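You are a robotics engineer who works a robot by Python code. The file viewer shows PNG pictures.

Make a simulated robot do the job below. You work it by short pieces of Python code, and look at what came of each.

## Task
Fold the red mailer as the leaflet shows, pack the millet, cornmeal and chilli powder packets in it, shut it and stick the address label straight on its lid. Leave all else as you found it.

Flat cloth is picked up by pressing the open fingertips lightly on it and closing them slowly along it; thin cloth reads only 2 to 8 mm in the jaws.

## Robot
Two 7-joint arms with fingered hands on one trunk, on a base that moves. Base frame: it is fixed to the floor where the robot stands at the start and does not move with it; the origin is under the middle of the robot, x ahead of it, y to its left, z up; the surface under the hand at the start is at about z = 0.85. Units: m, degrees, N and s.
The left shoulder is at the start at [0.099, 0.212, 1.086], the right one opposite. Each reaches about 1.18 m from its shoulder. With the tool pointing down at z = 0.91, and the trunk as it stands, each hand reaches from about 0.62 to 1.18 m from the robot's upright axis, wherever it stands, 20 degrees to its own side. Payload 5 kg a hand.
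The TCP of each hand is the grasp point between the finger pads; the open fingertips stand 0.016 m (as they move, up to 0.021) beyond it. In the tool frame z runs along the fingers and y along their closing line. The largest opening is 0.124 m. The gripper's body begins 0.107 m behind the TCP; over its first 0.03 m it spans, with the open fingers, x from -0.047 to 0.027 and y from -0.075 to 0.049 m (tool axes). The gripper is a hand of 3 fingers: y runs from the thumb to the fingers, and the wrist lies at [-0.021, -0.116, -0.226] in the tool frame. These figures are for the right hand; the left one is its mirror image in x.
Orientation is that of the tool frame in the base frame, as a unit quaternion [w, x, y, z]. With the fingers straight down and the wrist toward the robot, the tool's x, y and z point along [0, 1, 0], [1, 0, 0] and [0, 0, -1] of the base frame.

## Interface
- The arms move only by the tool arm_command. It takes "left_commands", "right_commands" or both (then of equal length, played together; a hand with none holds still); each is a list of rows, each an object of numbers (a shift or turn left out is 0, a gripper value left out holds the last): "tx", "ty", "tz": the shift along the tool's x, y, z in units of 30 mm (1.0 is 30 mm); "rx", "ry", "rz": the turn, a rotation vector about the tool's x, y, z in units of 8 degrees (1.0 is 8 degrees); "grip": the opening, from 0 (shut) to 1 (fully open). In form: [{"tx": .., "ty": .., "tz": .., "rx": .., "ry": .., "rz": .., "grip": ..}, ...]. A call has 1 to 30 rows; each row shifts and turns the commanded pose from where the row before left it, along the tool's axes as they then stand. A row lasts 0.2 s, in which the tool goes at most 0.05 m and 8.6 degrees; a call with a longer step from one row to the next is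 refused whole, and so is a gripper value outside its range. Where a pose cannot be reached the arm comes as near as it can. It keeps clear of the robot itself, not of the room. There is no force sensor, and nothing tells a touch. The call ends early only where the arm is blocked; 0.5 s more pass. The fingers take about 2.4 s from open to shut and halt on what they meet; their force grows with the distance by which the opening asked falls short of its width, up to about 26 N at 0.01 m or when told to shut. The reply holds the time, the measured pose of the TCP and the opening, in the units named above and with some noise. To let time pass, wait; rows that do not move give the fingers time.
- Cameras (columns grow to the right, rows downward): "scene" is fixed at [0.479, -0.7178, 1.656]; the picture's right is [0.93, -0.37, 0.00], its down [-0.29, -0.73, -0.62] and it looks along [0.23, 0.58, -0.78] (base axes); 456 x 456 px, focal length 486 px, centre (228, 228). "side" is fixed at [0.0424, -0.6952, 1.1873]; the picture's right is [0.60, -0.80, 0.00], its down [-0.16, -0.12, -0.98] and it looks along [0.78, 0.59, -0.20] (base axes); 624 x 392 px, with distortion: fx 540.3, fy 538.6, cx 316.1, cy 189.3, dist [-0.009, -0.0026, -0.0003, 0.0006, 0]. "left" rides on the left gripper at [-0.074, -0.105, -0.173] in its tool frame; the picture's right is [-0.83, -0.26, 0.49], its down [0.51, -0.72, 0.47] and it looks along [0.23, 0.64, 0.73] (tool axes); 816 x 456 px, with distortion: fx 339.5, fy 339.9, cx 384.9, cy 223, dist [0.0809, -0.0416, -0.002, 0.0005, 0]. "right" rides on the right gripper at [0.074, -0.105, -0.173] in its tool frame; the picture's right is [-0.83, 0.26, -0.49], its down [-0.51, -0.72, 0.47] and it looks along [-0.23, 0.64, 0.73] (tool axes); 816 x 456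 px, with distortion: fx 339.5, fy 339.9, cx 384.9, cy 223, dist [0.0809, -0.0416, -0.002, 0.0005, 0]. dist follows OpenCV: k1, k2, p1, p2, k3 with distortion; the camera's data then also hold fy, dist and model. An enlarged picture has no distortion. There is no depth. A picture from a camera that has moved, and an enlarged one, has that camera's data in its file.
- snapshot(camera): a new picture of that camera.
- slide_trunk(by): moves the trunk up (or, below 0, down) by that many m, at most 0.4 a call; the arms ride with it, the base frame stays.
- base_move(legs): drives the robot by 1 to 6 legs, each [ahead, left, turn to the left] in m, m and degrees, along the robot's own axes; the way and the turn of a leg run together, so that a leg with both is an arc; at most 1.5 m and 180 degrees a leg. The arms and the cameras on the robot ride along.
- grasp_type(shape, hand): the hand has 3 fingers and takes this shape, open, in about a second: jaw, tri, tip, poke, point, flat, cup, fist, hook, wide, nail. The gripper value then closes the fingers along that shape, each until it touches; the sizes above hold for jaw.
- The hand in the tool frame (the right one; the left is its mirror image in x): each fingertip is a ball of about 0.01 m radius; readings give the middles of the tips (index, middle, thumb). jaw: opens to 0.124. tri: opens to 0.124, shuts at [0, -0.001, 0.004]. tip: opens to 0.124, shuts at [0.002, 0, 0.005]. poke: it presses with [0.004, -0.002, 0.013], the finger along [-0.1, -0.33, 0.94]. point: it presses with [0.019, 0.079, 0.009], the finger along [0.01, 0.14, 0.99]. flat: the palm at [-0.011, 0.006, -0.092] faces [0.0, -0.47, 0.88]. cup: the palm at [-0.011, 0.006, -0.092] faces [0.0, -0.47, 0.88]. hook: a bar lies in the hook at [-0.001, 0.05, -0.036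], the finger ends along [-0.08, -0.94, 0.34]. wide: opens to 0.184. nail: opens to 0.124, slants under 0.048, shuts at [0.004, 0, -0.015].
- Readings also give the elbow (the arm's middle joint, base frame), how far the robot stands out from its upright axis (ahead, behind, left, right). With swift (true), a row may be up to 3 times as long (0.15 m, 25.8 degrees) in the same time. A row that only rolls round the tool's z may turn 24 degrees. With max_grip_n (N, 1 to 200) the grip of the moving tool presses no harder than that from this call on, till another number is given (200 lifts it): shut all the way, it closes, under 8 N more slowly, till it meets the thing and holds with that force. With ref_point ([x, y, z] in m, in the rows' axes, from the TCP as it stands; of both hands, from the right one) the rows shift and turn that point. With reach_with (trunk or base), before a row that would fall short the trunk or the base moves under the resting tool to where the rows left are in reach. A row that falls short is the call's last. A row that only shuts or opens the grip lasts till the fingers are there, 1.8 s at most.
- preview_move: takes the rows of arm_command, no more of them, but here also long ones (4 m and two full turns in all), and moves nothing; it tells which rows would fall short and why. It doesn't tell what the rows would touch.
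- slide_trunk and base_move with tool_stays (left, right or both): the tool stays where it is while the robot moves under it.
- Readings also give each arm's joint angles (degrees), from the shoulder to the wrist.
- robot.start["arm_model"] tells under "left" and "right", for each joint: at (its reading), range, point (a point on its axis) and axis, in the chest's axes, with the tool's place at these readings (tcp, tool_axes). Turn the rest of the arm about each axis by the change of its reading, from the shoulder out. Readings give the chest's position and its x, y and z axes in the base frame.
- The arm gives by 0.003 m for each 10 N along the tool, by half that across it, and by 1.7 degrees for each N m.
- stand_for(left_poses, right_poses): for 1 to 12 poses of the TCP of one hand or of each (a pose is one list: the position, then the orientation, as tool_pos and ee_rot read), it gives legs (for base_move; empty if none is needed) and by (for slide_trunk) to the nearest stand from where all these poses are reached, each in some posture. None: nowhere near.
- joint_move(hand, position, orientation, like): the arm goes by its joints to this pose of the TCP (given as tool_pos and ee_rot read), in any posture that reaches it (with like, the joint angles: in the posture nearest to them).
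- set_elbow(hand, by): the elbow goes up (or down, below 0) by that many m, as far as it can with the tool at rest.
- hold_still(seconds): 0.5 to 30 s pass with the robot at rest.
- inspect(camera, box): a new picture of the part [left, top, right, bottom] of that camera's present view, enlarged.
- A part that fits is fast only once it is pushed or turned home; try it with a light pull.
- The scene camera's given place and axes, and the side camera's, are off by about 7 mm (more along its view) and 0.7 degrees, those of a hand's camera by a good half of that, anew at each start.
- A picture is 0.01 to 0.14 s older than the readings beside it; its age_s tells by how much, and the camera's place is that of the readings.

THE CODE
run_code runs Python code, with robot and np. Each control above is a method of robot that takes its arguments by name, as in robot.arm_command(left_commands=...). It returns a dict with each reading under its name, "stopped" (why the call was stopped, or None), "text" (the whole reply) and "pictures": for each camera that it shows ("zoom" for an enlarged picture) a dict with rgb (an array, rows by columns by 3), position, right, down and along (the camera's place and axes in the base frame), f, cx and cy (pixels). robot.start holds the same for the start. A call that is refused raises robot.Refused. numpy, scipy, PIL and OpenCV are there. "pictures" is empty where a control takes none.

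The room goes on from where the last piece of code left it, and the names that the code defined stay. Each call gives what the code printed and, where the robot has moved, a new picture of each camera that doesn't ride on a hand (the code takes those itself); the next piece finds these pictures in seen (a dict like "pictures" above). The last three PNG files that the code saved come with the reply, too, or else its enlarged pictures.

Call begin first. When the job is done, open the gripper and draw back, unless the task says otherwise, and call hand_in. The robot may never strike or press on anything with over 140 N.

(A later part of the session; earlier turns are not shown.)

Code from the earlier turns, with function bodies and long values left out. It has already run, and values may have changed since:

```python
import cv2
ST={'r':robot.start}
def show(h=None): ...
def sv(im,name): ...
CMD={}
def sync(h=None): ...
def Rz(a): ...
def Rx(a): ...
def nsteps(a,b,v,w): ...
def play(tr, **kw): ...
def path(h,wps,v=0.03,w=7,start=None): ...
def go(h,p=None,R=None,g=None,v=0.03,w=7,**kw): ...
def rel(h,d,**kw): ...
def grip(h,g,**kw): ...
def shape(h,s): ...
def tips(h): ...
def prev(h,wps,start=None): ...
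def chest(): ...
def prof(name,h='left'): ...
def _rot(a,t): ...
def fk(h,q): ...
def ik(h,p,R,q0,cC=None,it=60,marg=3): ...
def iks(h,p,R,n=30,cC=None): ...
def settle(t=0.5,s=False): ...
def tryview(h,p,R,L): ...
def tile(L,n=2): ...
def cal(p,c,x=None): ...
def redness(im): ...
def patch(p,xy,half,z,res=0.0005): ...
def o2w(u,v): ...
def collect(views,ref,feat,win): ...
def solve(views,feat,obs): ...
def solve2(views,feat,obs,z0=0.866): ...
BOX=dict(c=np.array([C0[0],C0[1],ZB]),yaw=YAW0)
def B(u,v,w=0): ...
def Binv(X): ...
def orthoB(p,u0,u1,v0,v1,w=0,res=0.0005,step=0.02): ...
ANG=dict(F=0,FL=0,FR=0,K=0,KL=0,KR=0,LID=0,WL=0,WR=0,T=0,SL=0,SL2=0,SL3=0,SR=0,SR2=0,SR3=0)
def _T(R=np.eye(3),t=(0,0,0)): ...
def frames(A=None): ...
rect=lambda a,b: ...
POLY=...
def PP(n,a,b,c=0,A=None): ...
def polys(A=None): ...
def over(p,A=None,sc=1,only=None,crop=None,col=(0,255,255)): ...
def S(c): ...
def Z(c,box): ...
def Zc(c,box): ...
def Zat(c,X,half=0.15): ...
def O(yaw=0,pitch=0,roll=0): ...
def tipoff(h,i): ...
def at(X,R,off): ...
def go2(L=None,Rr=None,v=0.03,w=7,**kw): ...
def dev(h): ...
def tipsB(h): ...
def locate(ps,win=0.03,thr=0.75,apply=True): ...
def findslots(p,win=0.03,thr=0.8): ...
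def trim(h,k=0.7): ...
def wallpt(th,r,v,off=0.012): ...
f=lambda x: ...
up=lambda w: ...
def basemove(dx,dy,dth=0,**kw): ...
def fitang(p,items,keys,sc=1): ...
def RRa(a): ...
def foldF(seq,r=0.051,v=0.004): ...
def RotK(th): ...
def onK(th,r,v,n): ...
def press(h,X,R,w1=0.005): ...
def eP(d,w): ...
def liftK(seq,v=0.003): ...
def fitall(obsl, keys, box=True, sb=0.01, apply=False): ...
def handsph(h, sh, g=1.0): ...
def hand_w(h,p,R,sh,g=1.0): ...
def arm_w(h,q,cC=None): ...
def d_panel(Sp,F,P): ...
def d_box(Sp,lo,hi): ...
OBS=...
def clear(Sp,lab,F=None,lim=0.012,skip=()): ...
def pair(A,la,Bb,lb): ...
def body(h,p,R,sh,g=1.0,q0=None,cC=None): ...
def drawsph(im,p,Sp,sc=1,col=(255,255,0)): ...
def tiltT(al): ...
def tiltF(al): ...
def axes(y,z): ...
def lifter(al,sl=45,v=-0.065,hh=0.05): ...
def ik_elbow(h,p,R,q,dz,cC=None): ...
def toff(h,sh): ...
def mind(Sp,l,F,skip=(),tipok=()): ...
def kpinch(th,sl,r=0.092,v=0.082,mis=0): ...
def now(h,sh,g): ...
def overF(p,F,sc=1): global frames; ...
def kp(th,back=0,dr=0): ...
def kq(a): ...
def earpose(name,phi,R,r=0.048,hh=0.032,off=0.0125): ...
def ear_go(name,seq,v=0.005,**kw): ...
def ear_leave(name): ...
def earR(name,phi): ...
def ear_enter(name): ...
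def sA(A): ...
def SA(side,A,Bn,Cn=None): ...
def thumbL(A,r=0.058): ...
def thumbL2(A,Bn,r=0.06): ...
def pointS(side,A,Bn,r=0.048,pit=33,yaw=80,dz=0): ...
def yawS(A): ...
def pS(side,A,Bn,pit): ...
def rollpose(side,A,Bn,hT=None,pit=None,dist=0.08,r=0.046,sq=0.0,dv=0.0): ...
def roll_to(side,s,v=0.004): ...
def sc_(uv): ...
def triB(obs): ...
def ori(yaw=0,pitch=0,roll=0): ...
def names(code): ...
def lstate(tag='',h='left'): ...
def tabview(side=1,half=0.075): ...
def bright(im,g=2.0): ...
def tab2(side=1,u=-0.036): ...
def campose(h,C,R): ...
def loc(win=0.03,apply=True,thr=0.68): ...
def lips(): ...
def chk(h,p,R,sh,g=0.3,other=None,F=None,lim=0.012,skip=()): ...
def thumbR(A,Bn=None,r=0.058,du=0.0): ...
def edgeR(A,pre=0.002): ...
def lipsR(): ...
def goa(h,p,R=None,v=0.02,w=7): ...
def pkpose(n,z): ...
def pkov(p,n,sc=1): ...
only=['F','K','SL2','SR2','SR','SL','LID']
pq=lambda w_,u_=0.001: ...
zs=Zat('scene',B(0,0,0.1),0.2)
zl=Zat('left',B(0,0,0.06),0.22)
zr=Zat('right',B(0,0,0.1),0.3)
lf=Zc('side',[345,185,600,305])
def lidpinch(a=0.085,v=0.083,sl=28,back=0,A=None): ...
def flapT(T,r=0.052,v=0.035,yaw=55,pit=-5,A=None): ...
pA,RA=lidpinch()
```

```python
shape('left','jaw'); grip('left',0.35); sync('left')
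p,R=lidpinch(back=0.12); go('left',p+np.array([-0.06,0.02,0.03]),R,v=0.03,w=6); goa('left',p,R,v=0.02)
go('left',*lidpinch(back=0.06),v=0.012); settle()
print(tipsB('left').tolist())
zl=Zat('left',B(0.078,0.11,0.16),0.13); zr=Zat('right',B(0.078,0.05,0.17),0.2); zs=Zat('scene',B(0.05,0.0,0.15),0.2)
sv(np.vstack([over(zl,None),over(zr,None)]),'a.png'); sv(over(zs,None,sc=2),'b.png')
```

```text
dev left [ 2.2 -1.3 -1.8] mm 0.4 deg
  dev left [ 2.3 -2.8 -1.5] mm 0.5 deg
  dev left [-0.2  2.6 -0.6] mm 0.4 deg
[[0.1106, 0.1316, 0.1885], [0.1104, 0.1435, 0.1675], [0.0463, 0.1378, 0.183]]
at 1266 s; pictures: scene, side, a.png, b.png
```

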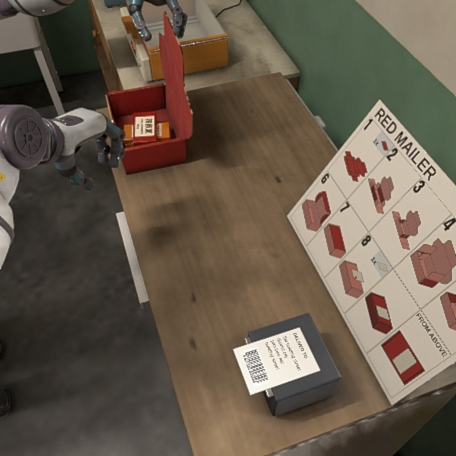

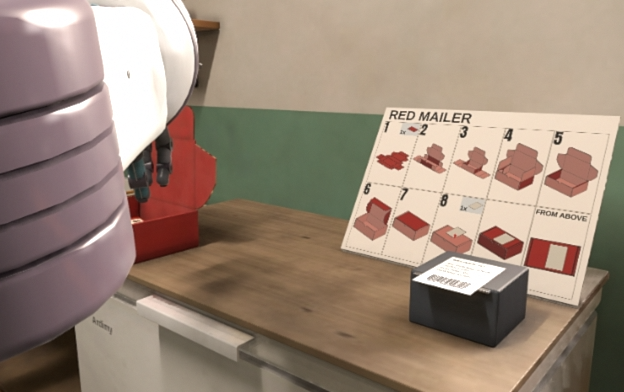

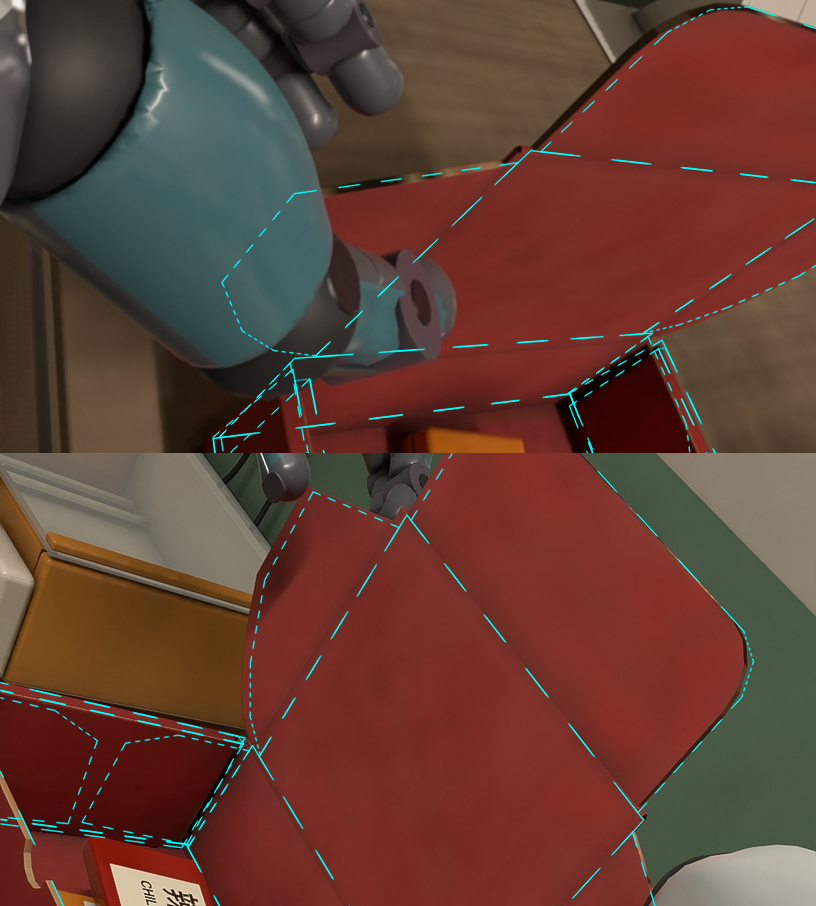

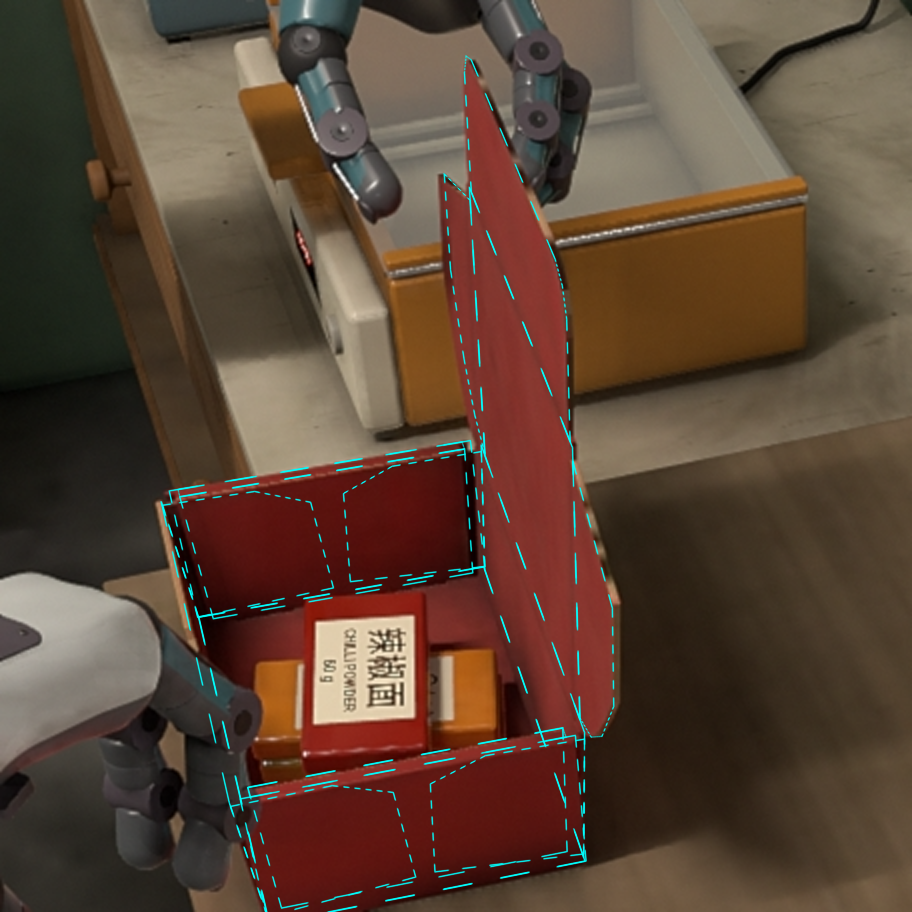

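```python
pA,RA=lidpinch(a=0.092,v=0.078)
go('left',pA,RA,v=0.008); grip('left',0.12); grip('left',0.0,max_grip_n=22); settle(1.0); print(tipsB('left').tolist(),ST['r']['left_opening'],dev('left')); dA0=dev('left')
go('left',pA+up(-0.004),v=0.002); settle(); print(tipsB('left').tolist(),dev('left'))
shape('right','point'); sync('right')
p,R=flapT(0,r=0.053,v=0.04); bk=Rz(BOX['yaw'])@np.array([0.010,0,0])
go('right',p+np.array([-0.12,-0.14,0.06]),R,v=0.03); go('right',p+bk+up(0.05),R,v=0.025); goa('right',p+bk+up(0.02),R,v=0.01); go('right',p+bk,R,v=0.006); settle()
print(tipsB('right').tolist(),dev('right'))
zd=Zat('side',B(0.05,0.0,0.2),0.2); zl=Zat('left',B(0.07,0.04,0.23),0.12); sv(over(zd,None),'a.png'); sv(over(zl,None),'b.png')
```

```text
dev left [-3.2  1.5 -0.9] mm 0.4 deg
[[0.0836, 0.0735, 0.1675], [0.0827, 0.0849, 0.1485], [0.0654, 0.0786, 0.1632]] 0.0 [-3.1  0.2 -0.6]
  dev left [-1.   1.8  1.8] mm 0.4 deg
[[0.0854, 0.0753, 0.1659], [0.0845, 0.0867, 0.147], [0.0673, 0.0804, 0.1615]] [-1.1  1.8  1.8]
  dev right [0.8 2.  1.5] mm 0.4 deg
[[0.1048, 0.0412, 0.2544], [0.0843, -0.0439, 0.3315], [0.0794, 0.0126, 0.2906]] [ 0.1  1.1 -1.2]
at 1283 s; pictures: scene, side, a.png, b.png
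```

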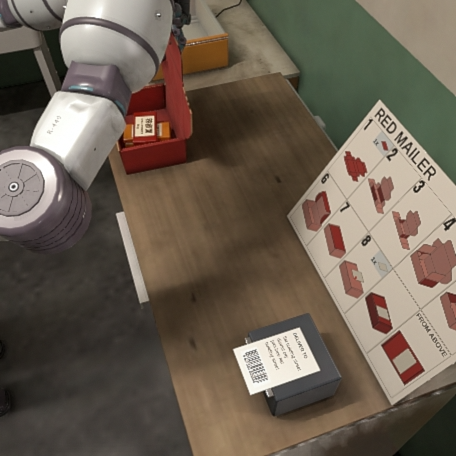

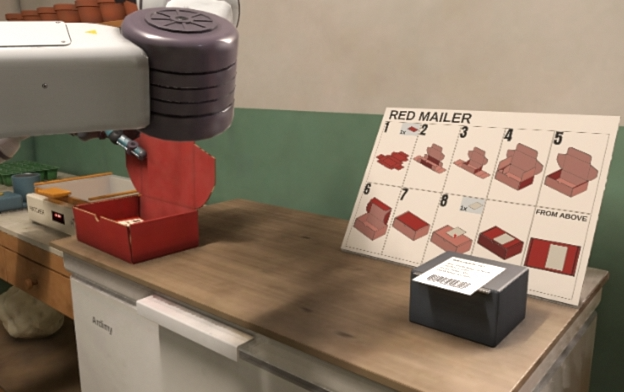

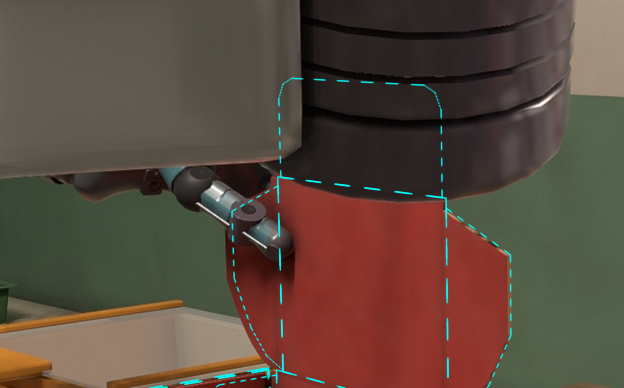

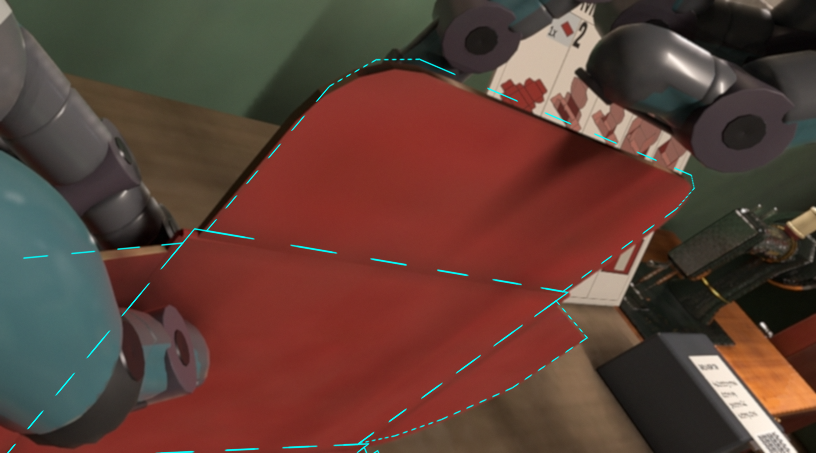

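```python
for T in [0,10,20,30,40,50]:
    go('right',*flapT(T,r=0.053,v=0.04),v=0.004); print(T,tipsB('right')[0],dev('right'),dev('left'))
settle(); A={'T':50}
zd=Zat('side',B(0.03,0.0,0.12),0.22); zl=Zat('left',B(0.06,0.04,0.2),0.14); sv(over(zd,A),'a.png'); sv(over(zl,A),'b.png')
```

```text
dev right [ 1.5  2.9 -0.5] mm 0.4 deg
0 [0.0961 0.0432 0.2551] [ 1.5  2.9 -0.5] [-1.7  0.7  2.6]
  dev right [2.5 1.3 0.5] mm 0.4 deg
10 [0.0879 0.0416 0.2575] [2.5 1.3 0.5] [-2.1  0.7  2.7]
  dev right [ 2.7  1.9 -0.8] mm 0.7 deg
20 [0.0795 0.0417 0.2566] [ 2.7  1.9 -0.8] [-2.4  1.1  3.6]
30 [0.0678 0.0399 0.2561] [1.5 0.2 1. ] [-2.7  1.4  3.7]
40 [0.0604 0.0403 0.2532] [1.4 0.2 0.5] [-3.7  0.6  2.9]
50 [0.0509 0.0416 0.2487] [1.8 1.  0.6] [-3.3  1.1  3.1]
at 1290 s; pictures: scene, side, a.png, b.png
```

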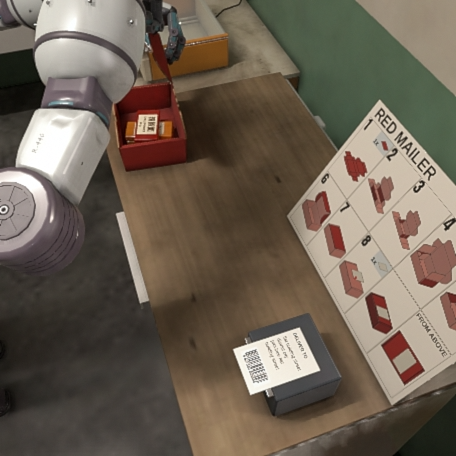

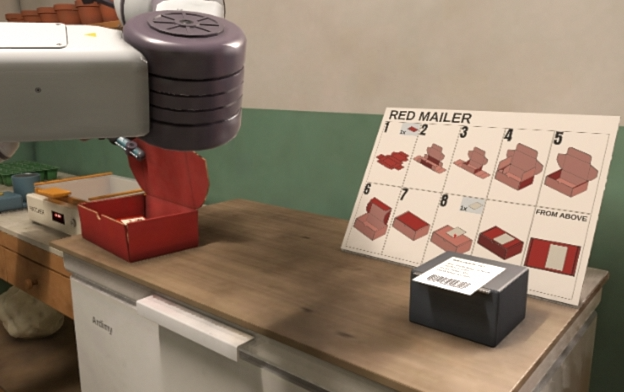

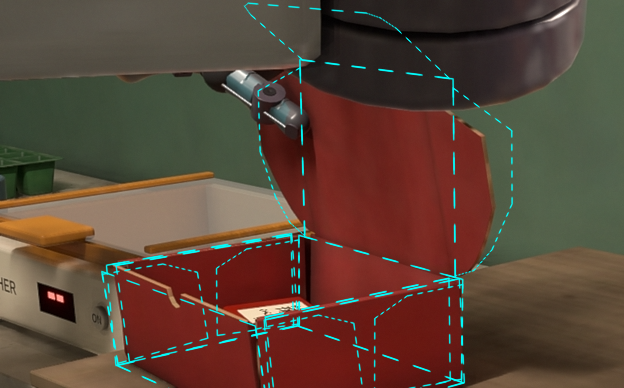

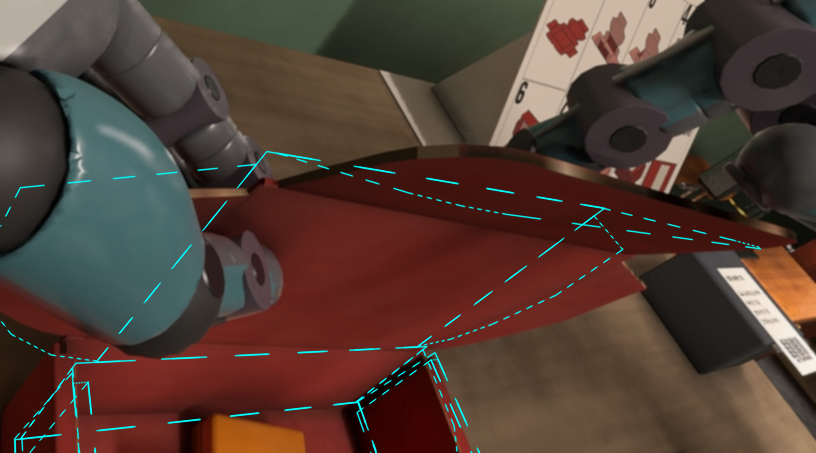

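```python
zs=Zat('scene',B(0.0,0.0,0.1),0.2); zd=Zat('side',B(0.02,0.0,0.08),0.2); pl=S('left'); pr=S('right')
sv(cv2.resize(np.asarray(zs['rgb']).astype(np.uint8),None,fx=2,fy=2,interpolation=cv2.INTER_CUBIC),'a.png'); sv(np.vstack([np.asarray(pl['rgb']),np.asarray(pr['rgb'])]).astype(np.uint8),'b.png'); sv(cv2.resize(np.asarray(zd['rgb']).astype(np.uint8),None,fx=1.5,fy=1.5,interpolation=cv2.INTER_CUBIC),'c.png')
print(tipsB('left').tolist())
```

```text
[[0.0808, 0.0744, 0.1694], [0.0847, 0.0852, 0.146], [0.0642, 0.0813, 0.1614]]
at 1290 s; pictures: a.png, b.png, c.png
```

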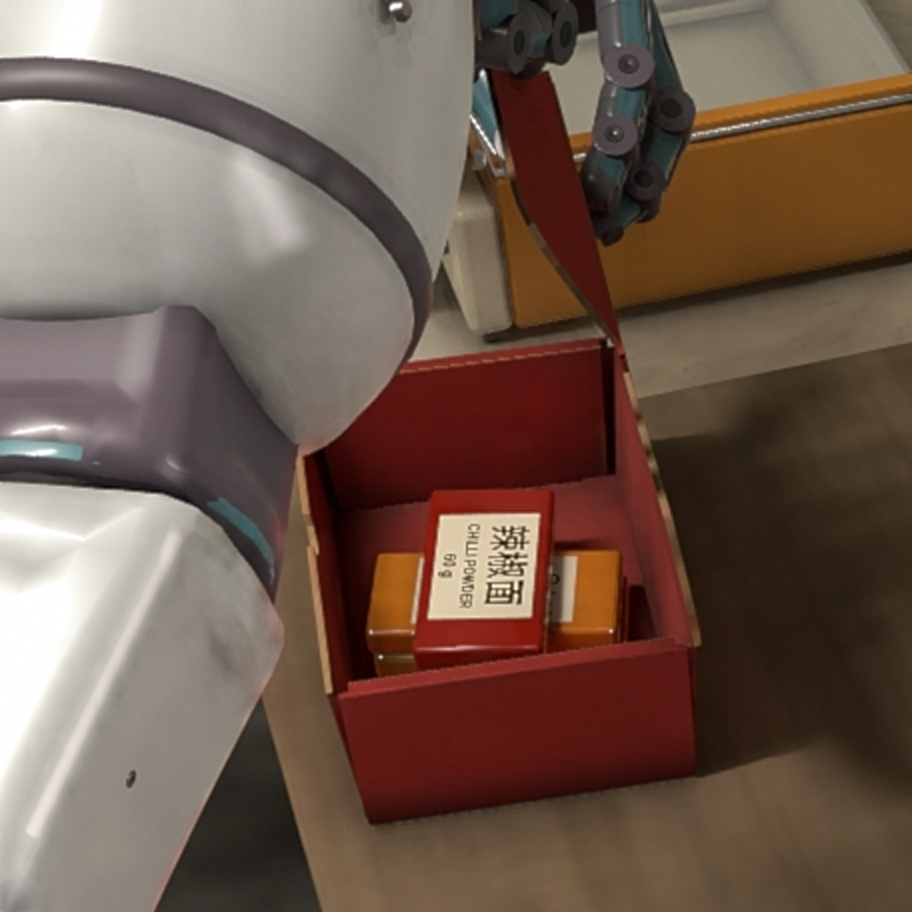

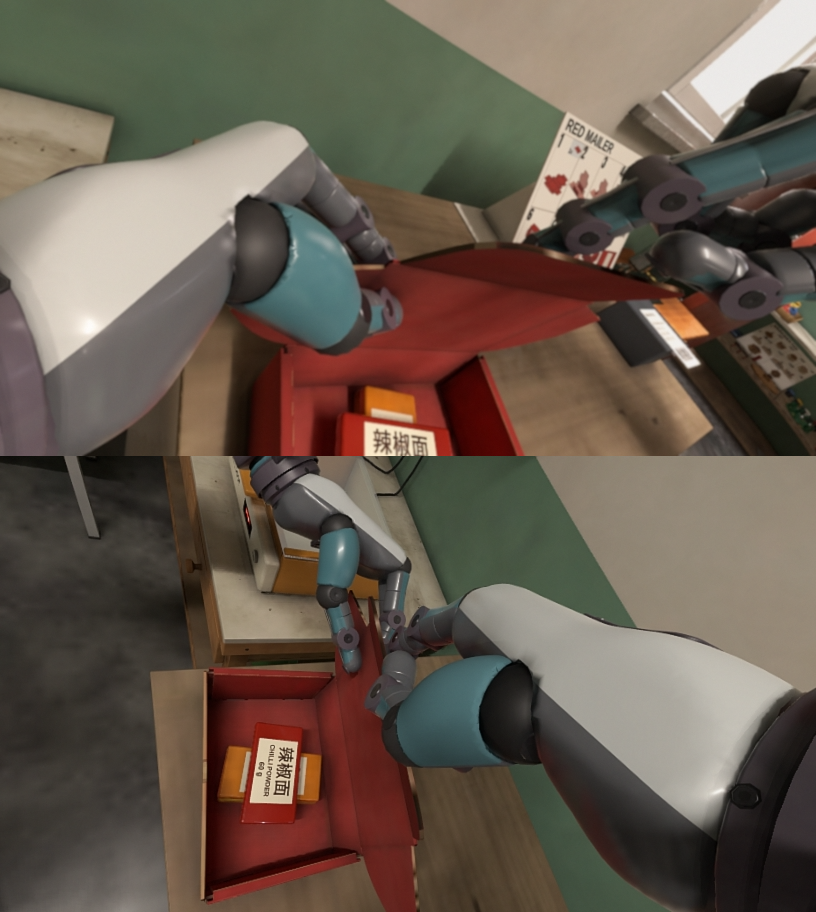

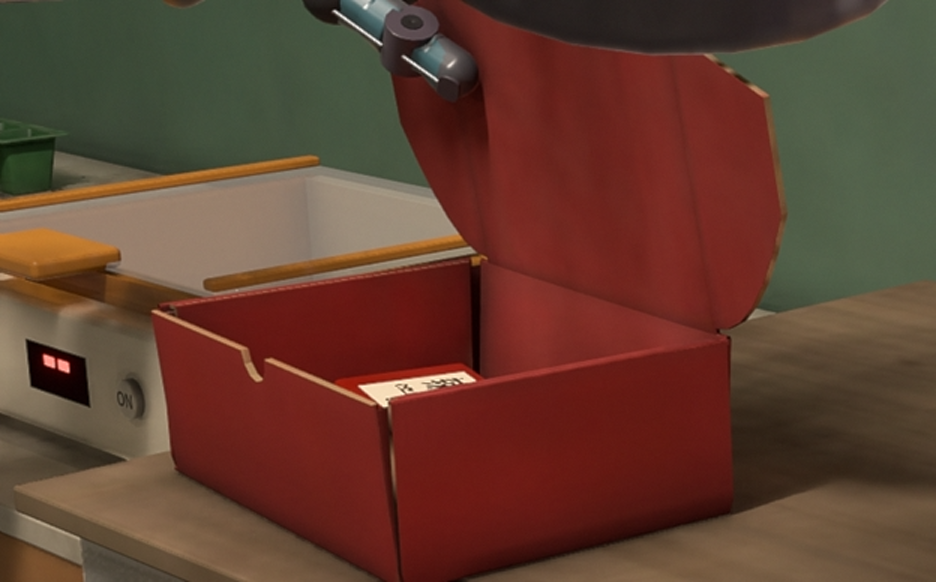

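```python
obsl=[(zs,2,[('SR',-0.003,-0.07,(370,823),-0.0015),('SR',-0.003,0.07,(696,773),-0.0015),('SR',0.072,-0.07,(340,697),-0.0015),('SL',0.072,-0.07,(612,338),-0.0015),('F',0.0675,0.1045,(328,692)),('LID',0.133,-0.098,(622,350)),('T',0.052,-0.092,(535,232)),('T',0.066,-0.075,(515,180))]),
 (zd,1.5,[('F',0.0675,-0.1045,(154,311)),('SR',-0.003,0.07,(733,512),-0.0015),('SR',0.072,0.07,(731,338),-0.0015),('SR',0.072,-0.07,(392,402),-0.0015),('WR',0.0625,0.105,(768,97))]),
 (pl,1,[('LID',0.133,0.098,(392,263)),('WR',0.0625,0.105,(598,318)),('T',0.066,-0.075,(680,292))])]
ANG.update({'T':28,'LID':12,'K':88})
fitall(obsl,['F','K','LID','T'],apply=True,sb=0.03); print(BOX)
Ft=frames()['T']; tip=tips('right')[0]; print(np.linalg.inv(Ft)@np.r_[tip,1])
sv(over(zs,None,sc=2),'a.png')
```

```text
{'F': 85.2, 'K': 87.2, 'LID': 10.0, 'T': 19.7} box [ 0.0086  0.0072 -3.5707] res mm [ 0.7  0.2  1.1  0.1  0.8 -2.9 -2.1 -3.6  0.9  0.9  0.4  2.7  3.5  5.   0.5  3.8 -0.4  1.2  0.4 -0.5 -2.4 -2.8 -0.7 -2.6 -3.  -1.5 -1.7 -1.7 -0.1  1.   3.5
 -1.7]
{'c': array([0.6536, 0.202 , 0.8659]), 'yaw': np.float64(-9.173673399504834)}
[ 0.0489  0.0373 -0.0087  1.    ]
at 1290 s; pictures: a.png
```

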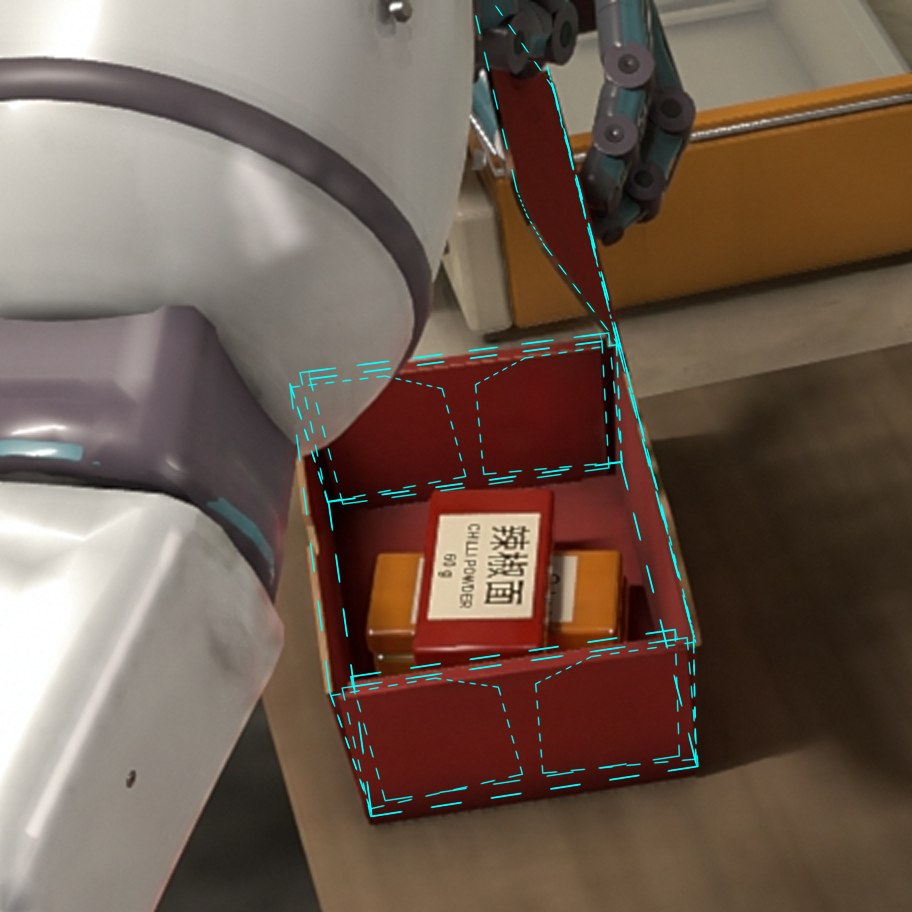

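```python
BOX['c']=B(0,-0.002)
for T,v_ in [(28,0.043),(38,0.047),(48,0.051),(58,0.054),(68,0.055)]:
    go('right',*flapT(T,r=0.050,v=v_),v=0.004); print(T,tipsB('right')[0],dev('right'),dev('left'))
settle(); A={'T':68}
zs=Zat('scene',B(0.0,0.0,0.1),0.2); zd=Zat('side',B(0.02,0.0,0.11),0.22); pl=S('left')
sv(over(zs,A,sc=2),'a.png'); sv(over(pl,A),'b.png'); sv(over(zd,A,sc=1.5),'c.png'); print(tipsB('left').tolist())
```

```text
28 [0.0375 0.0418 0.2494] [1.6 0.9 0.6] [-2.9  1.2  3.3]
38 [0.0314 0.0476 0.2471] [2.  0.9 0.9] [-3.2  2.2  2.8]
  dev right [ 3.6 -0.4  1.6] mm 0.8 deg
48 [0.0262 0.0506 0.2426] [ 3.6 -0.4  1.6] [-3.6  2.2  1.7]
58 [0.0186 0.0537 0.2338] [ 1.9  0.3 -0.1] [-3.5  2.   1.7]
  dev right [ 2.9  0.3 -0.6] mm 0.9 deg
68 [0.0154 0.0566 0.2261] [ 2.9  0.3 -0.6] [-3.4  1.9  1.7]
[[0.0675, 0.0741, 0.167], [0.0724, 0.0841, 0.1445], [0.0514, 0.0777, 0.1607]]
at 1296 s; pictures: scene, side, a.png, b.png, c.png
```

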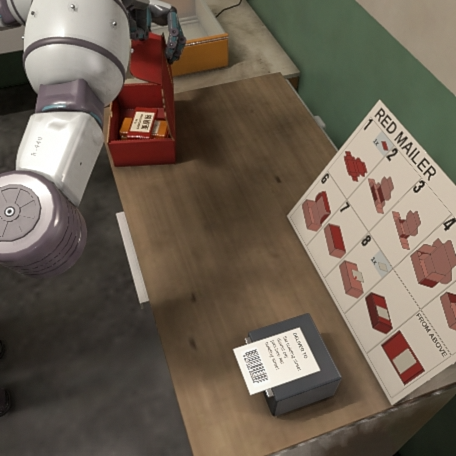

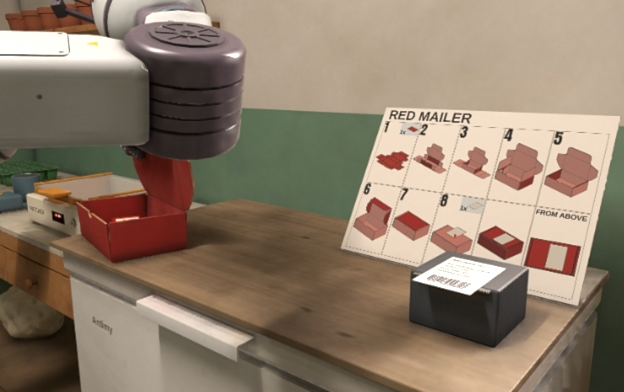

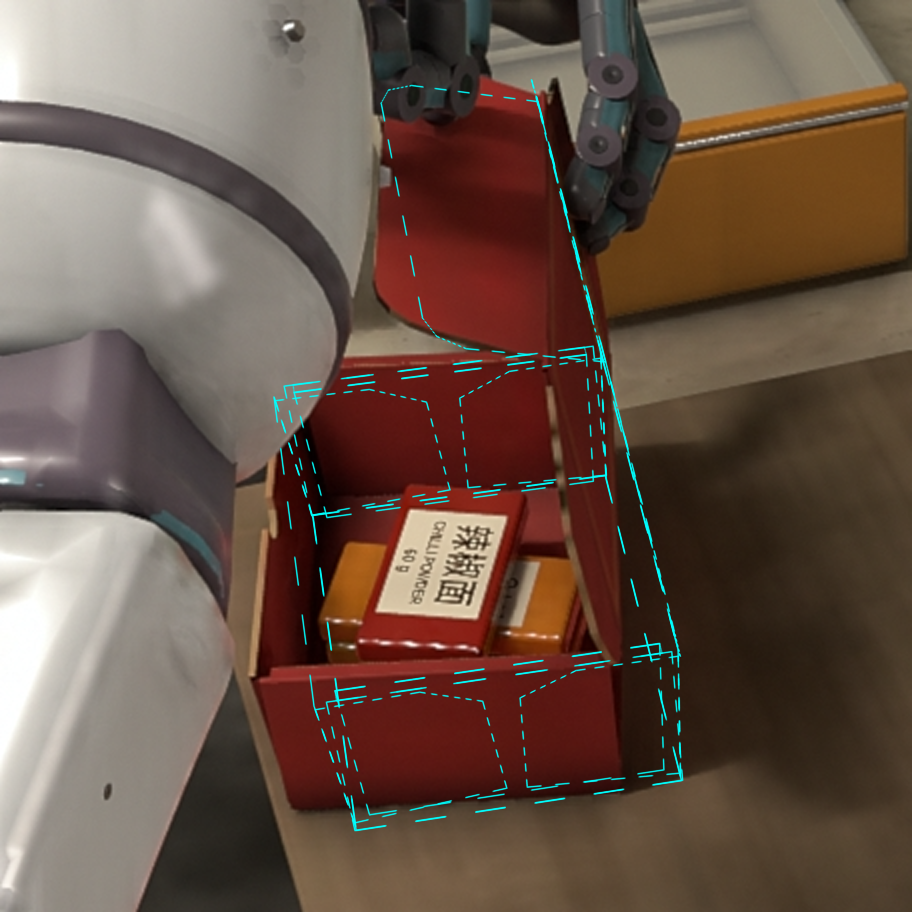

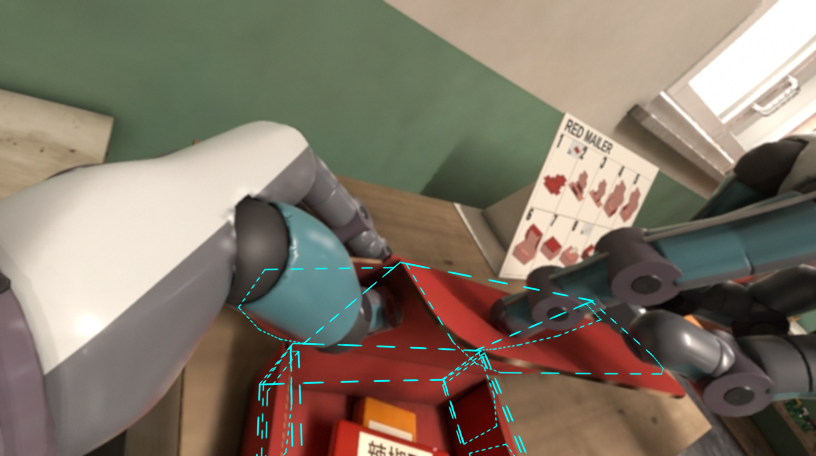

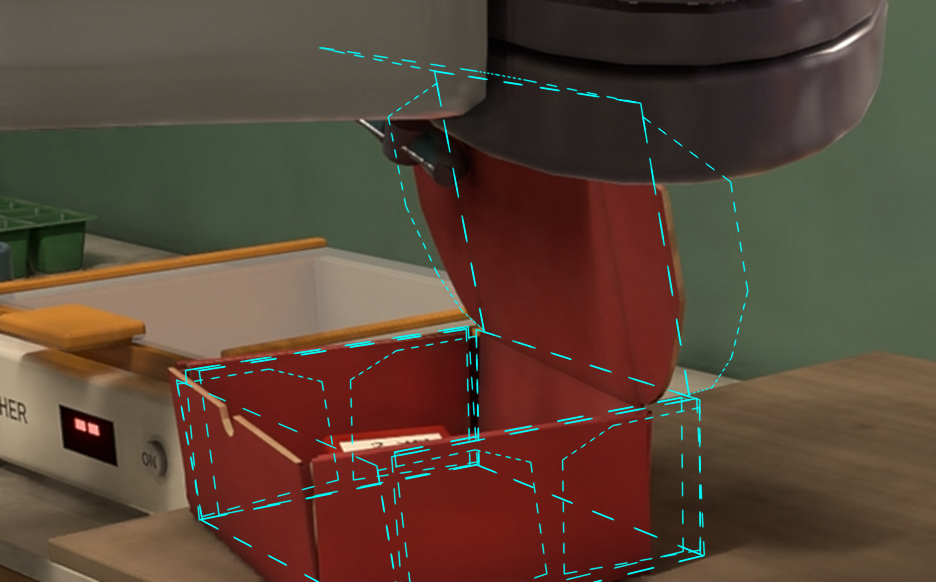

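```python
obsl=[(zs,2,[('SR',-0.003,-0.07,(293,810),-0.0015),('SR',-0.003,0.07,(621,793),-0.0015),('SR',0.072,-0.07,(262,678),-0.0015),('F',0.0675,0.1045,(253,675)),('LID',0.133,-0.098,(547,360)),('LID',0.133,0.098,(543,95)),('T',0.052,-0.092,(415,325)),('T',0.066,-0.075,(374,285))]),
 (zd,1.5,[('F',0.0675,-0.1045,(170,367)),('SR',-0.003,0.07,(650,537),-0.0015),('SR',0.072,0.07,(650,410),-0.0015),('SR',0.072,-0.07,(315,460),-0.0015)]),
 (pl,1,[('LID',0.133,0.098,(397,260)),('T',0.066,-0.075,(678,392))])]
ANG.update({'T':62})
fitall(obsl,['F','K','LID','T'],apply=True,sb=0.05); print(BOX)
Ft=frames()['T']; tip=tips('right')[0]; print(np.linalg.inv(Ft)@np.r_[tip,1]); print(B(-0.07,-0.108), tipsB('left').tolist())
sv(over(zs,None,sc=2),'a.png')
```

```text
{'F': 86.3, 'K': 83.1, 'LID': 15.1, 'T': 60.4} box [-0.0084  0.0139 -6.9819] res mm [ 1.6  0.2  2.1 -2.   0.8 -0.5  1.7  1.9  2.   4.   0.1 -2.9 -0.5 -0.5  1.   0.5 -0.6  3.4  1.1 15.7 -2.8 -1.8 -0.9 -1.1 -5.2 -2.7  2.3  2.1]
{'c': array([0.6449, 0.214 , 0.8659]), 'yaw': np.float64(-16.155558584970542)}
[ 0.0449  0.0463 -0.0087  1.    ]
[0.5476 0.1297 0.8659] [[0.0698, 0.0707, 0.167], [0.0735, 0.0812, 0.1445], [0.0535, 0.0723, 0.1607]]
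at 1296 s; pictures: a.png
```

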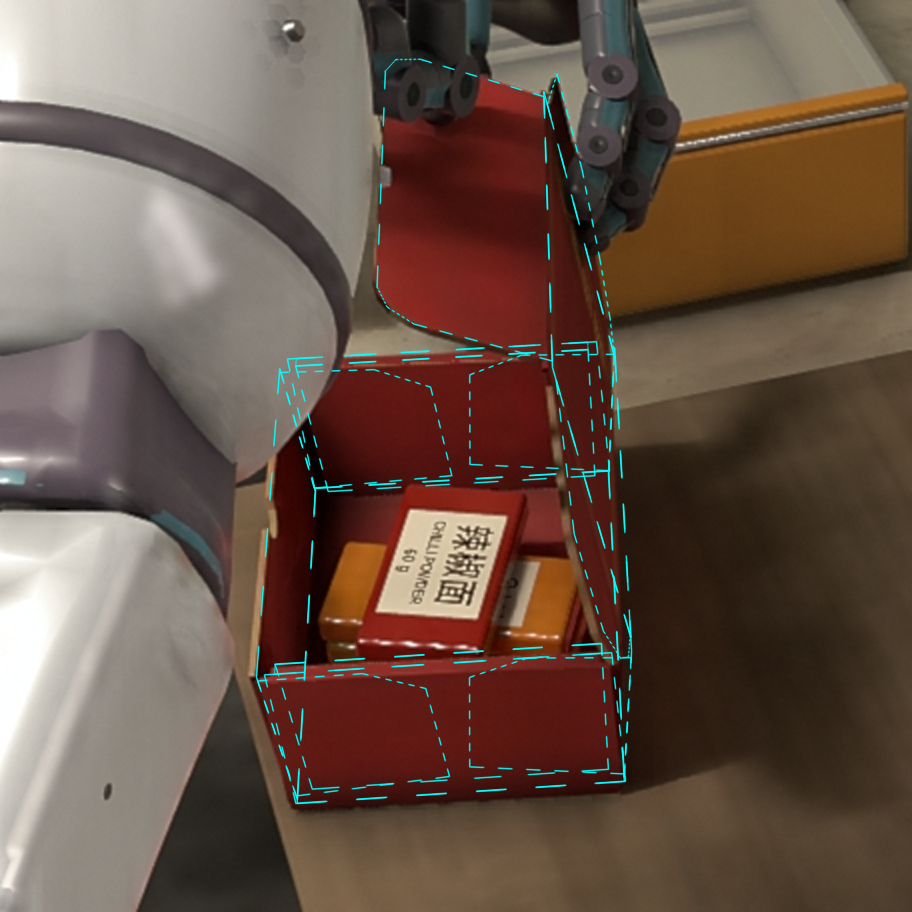

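```python
BOX['c']=B(-0.001,-0.003); ANG.update({'K':86,'LID':12.5})
Rk=CMD['right'][1]
def flapP(T,r=0.048,v=0.05): return at(PP('T',r,v,-0.0095,{'T':T}),Rk,toff('right','point')),Rk
print(CMD['right'][0],flapP(60)[0])
for T in [66,74,82,90,96]:
    go('right',*flapP(T),v=0.003); print(T,tipsB('right')[0],dev('right'),dev('left'))
settle(1.0); A={'T':96}
zs=Zat('scene',B(0.0,0.0,0.1),0.2); zd=Zat('side',B(0.02,0.0,0.11),0.22); pl=S('left')
sv(over(zs,A,sc=2),'a.png'); sv(over(pl,A),'b.png'); sv(over(zd,A,sc=1.5),'c.png'); print(tipsB('left').tolist())
```

```text
[0.6327 0.1837 1.0982] [0.6302 0.1867 1.1008]
66 [0.0118 0.0512 0.2244] [ 0.8  2.2 -0.1] [-3.2  2.   1.6]
74 [0.0088 0.0504 0.2181] [-0.2  1.8 -0.2] [-3.1  3.3  3. ]
82 [0.0079 0.0504 0.213 ] [0.6 1.5 1.2] [-2.8  2.9  3. ]
  dev right [1.  1.9 1.5] mm 0.8 deg
90 [0.0071 0.051  0.2065] [1.  1.9 1.5] [-2.7  2.8  3. ]
96 [0.0082 0.0521 0.2006] [1.2 0.9 0.2] [-1.7  1.5  3. ]
[[0.0748, 0.0739, 0.1688], [0.0767, 0.0851, 0.1462], [0.0565, 0.0754, 0.1619]]
at 1302 s; pictures: scene, side, a.png, b.png, c.png
```

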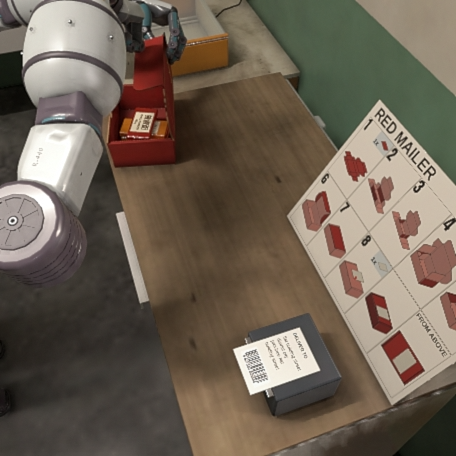

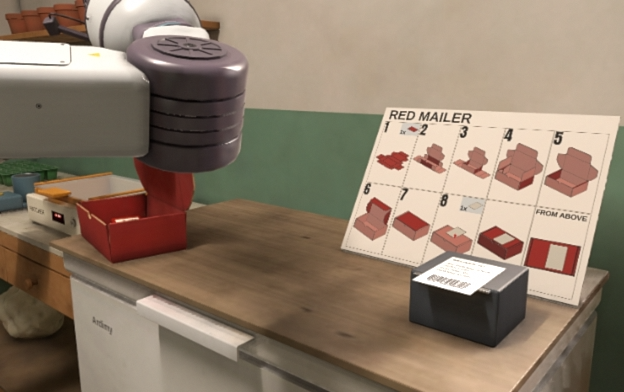

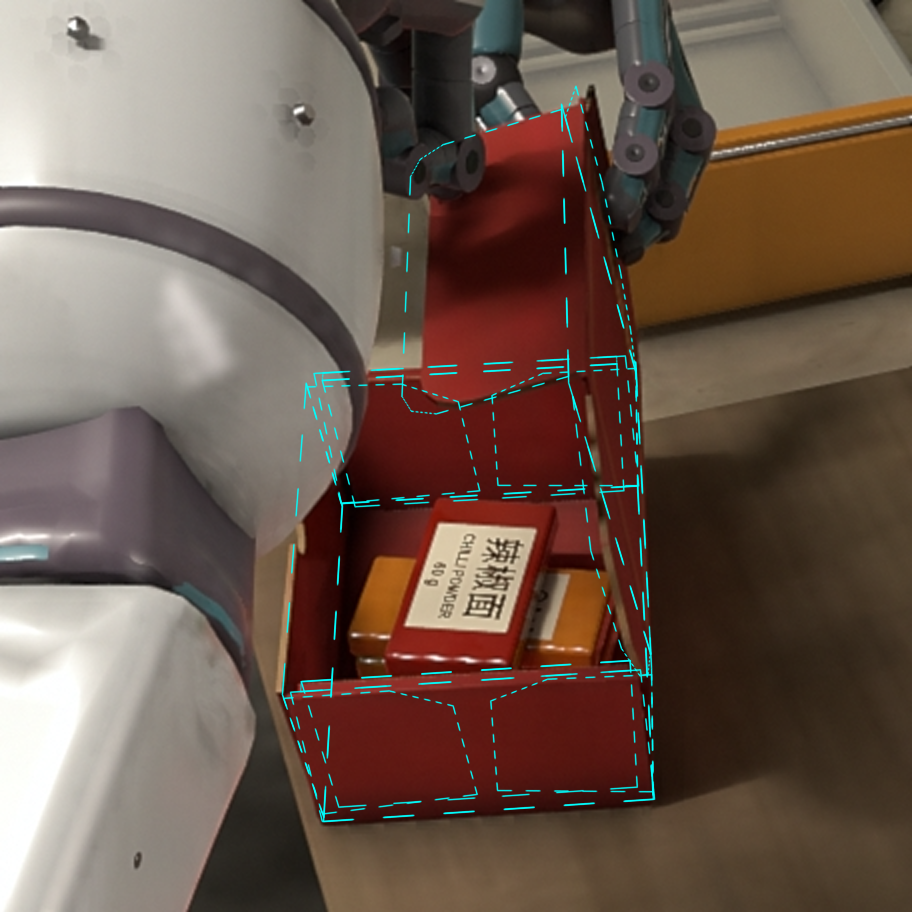

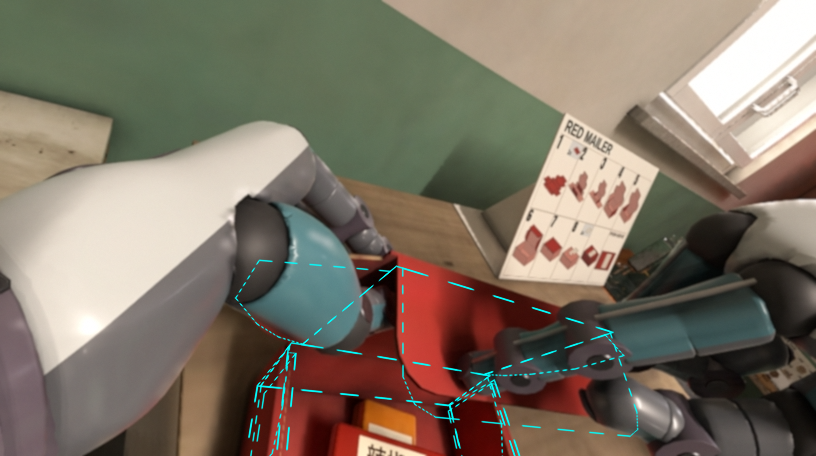

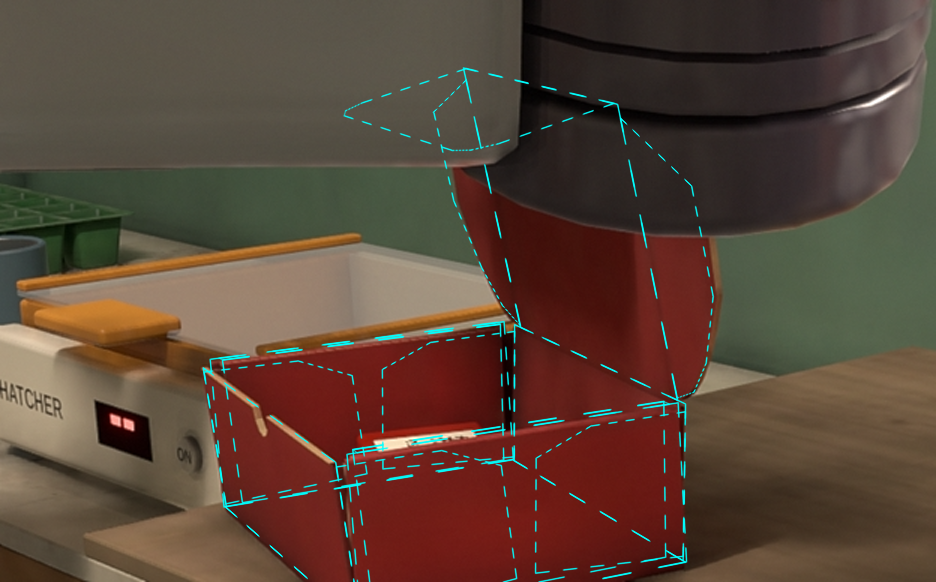

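```python
ANG.update({'LID':9})
for T in [88,76,64,52]: go('right',*flapP(T),v=0.005)
go('right',CMD['right'][0]+up(0.03),v=0.012); go('right',CMD['right'][0]+Rz(BOX['yaw'])@np.array([-0.13,-0.12,0]),v=0.03)
go('left',CMD['left'][0]+up(0.003),v=0.003)
Rn=O(45,8); off=toff('right','point')
X0=B(-0.10,-0.092,0.025); print(chk('right',at(X0,Rn,off),Rn,'point',1,F=frames({'T':61}),lim=0.02))
go('right',at(X0+up(0.08),Rn,off),Rn,v=0.03); go('right',at(X0,Rn,off),Rn,v=0.015); settle()
zs=Zat('scene',B(0.0,0.0,0.1),0.2); sv(over(zs,{'T':61},sc=2),'a.png')
u_=Rz(BOX['yaw']+6)@np.array([1,0,0.])
go('right',at(X0+u_*0.052,Rn,off),Rn,v=0.004); settle(); go('right',at(X0+u_*0.02,Rn,off),Rn,v=0.01); go('right',at(X0+up(0.1)+np.array([-0.04,-0.06,0]),Rn,off),Rn,v=0.025); settle()
BOX['c']=B(0.016,-0.012); BOX['yaw']+=11
zs=Zat('scene',B(0.0,0.0,0.1),0.2); zr=Zat('right',B(0.02,0,0.1),0.25); sv(over(zs,{'T':61},sc=2),'b.png'); sv(over(zr,{'T':61}),'c.png')
```

```text
dev right [ 2.2  1.6 -1.7] mm 0.2 deg
  dev right [ 3.5  0.1 -1.7] mm 0.3 deg
  dev right [ 2.1  1.2 -2.3] mm 0.3 deg
  dev right [ 4.7  1.7 -1.5] mm 0.3 deg
[False, [92.0, 60.0, -74.0, 141.0, 37.0, -67.0, 56.0], {'F': ('ixT', 16), 'table': ('ixT', 19)}]
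  dev right [ 0.7  1.9 -2.1] mm 0.4 deg
  dev right [-0.4  2.  -2.5] mm 0.5 deg
  dev right [ 30.7  28.6 -49. ] mm 0.4 deg
at 1321 s; pictures: scene, side, a.png, b.png, c.png
```

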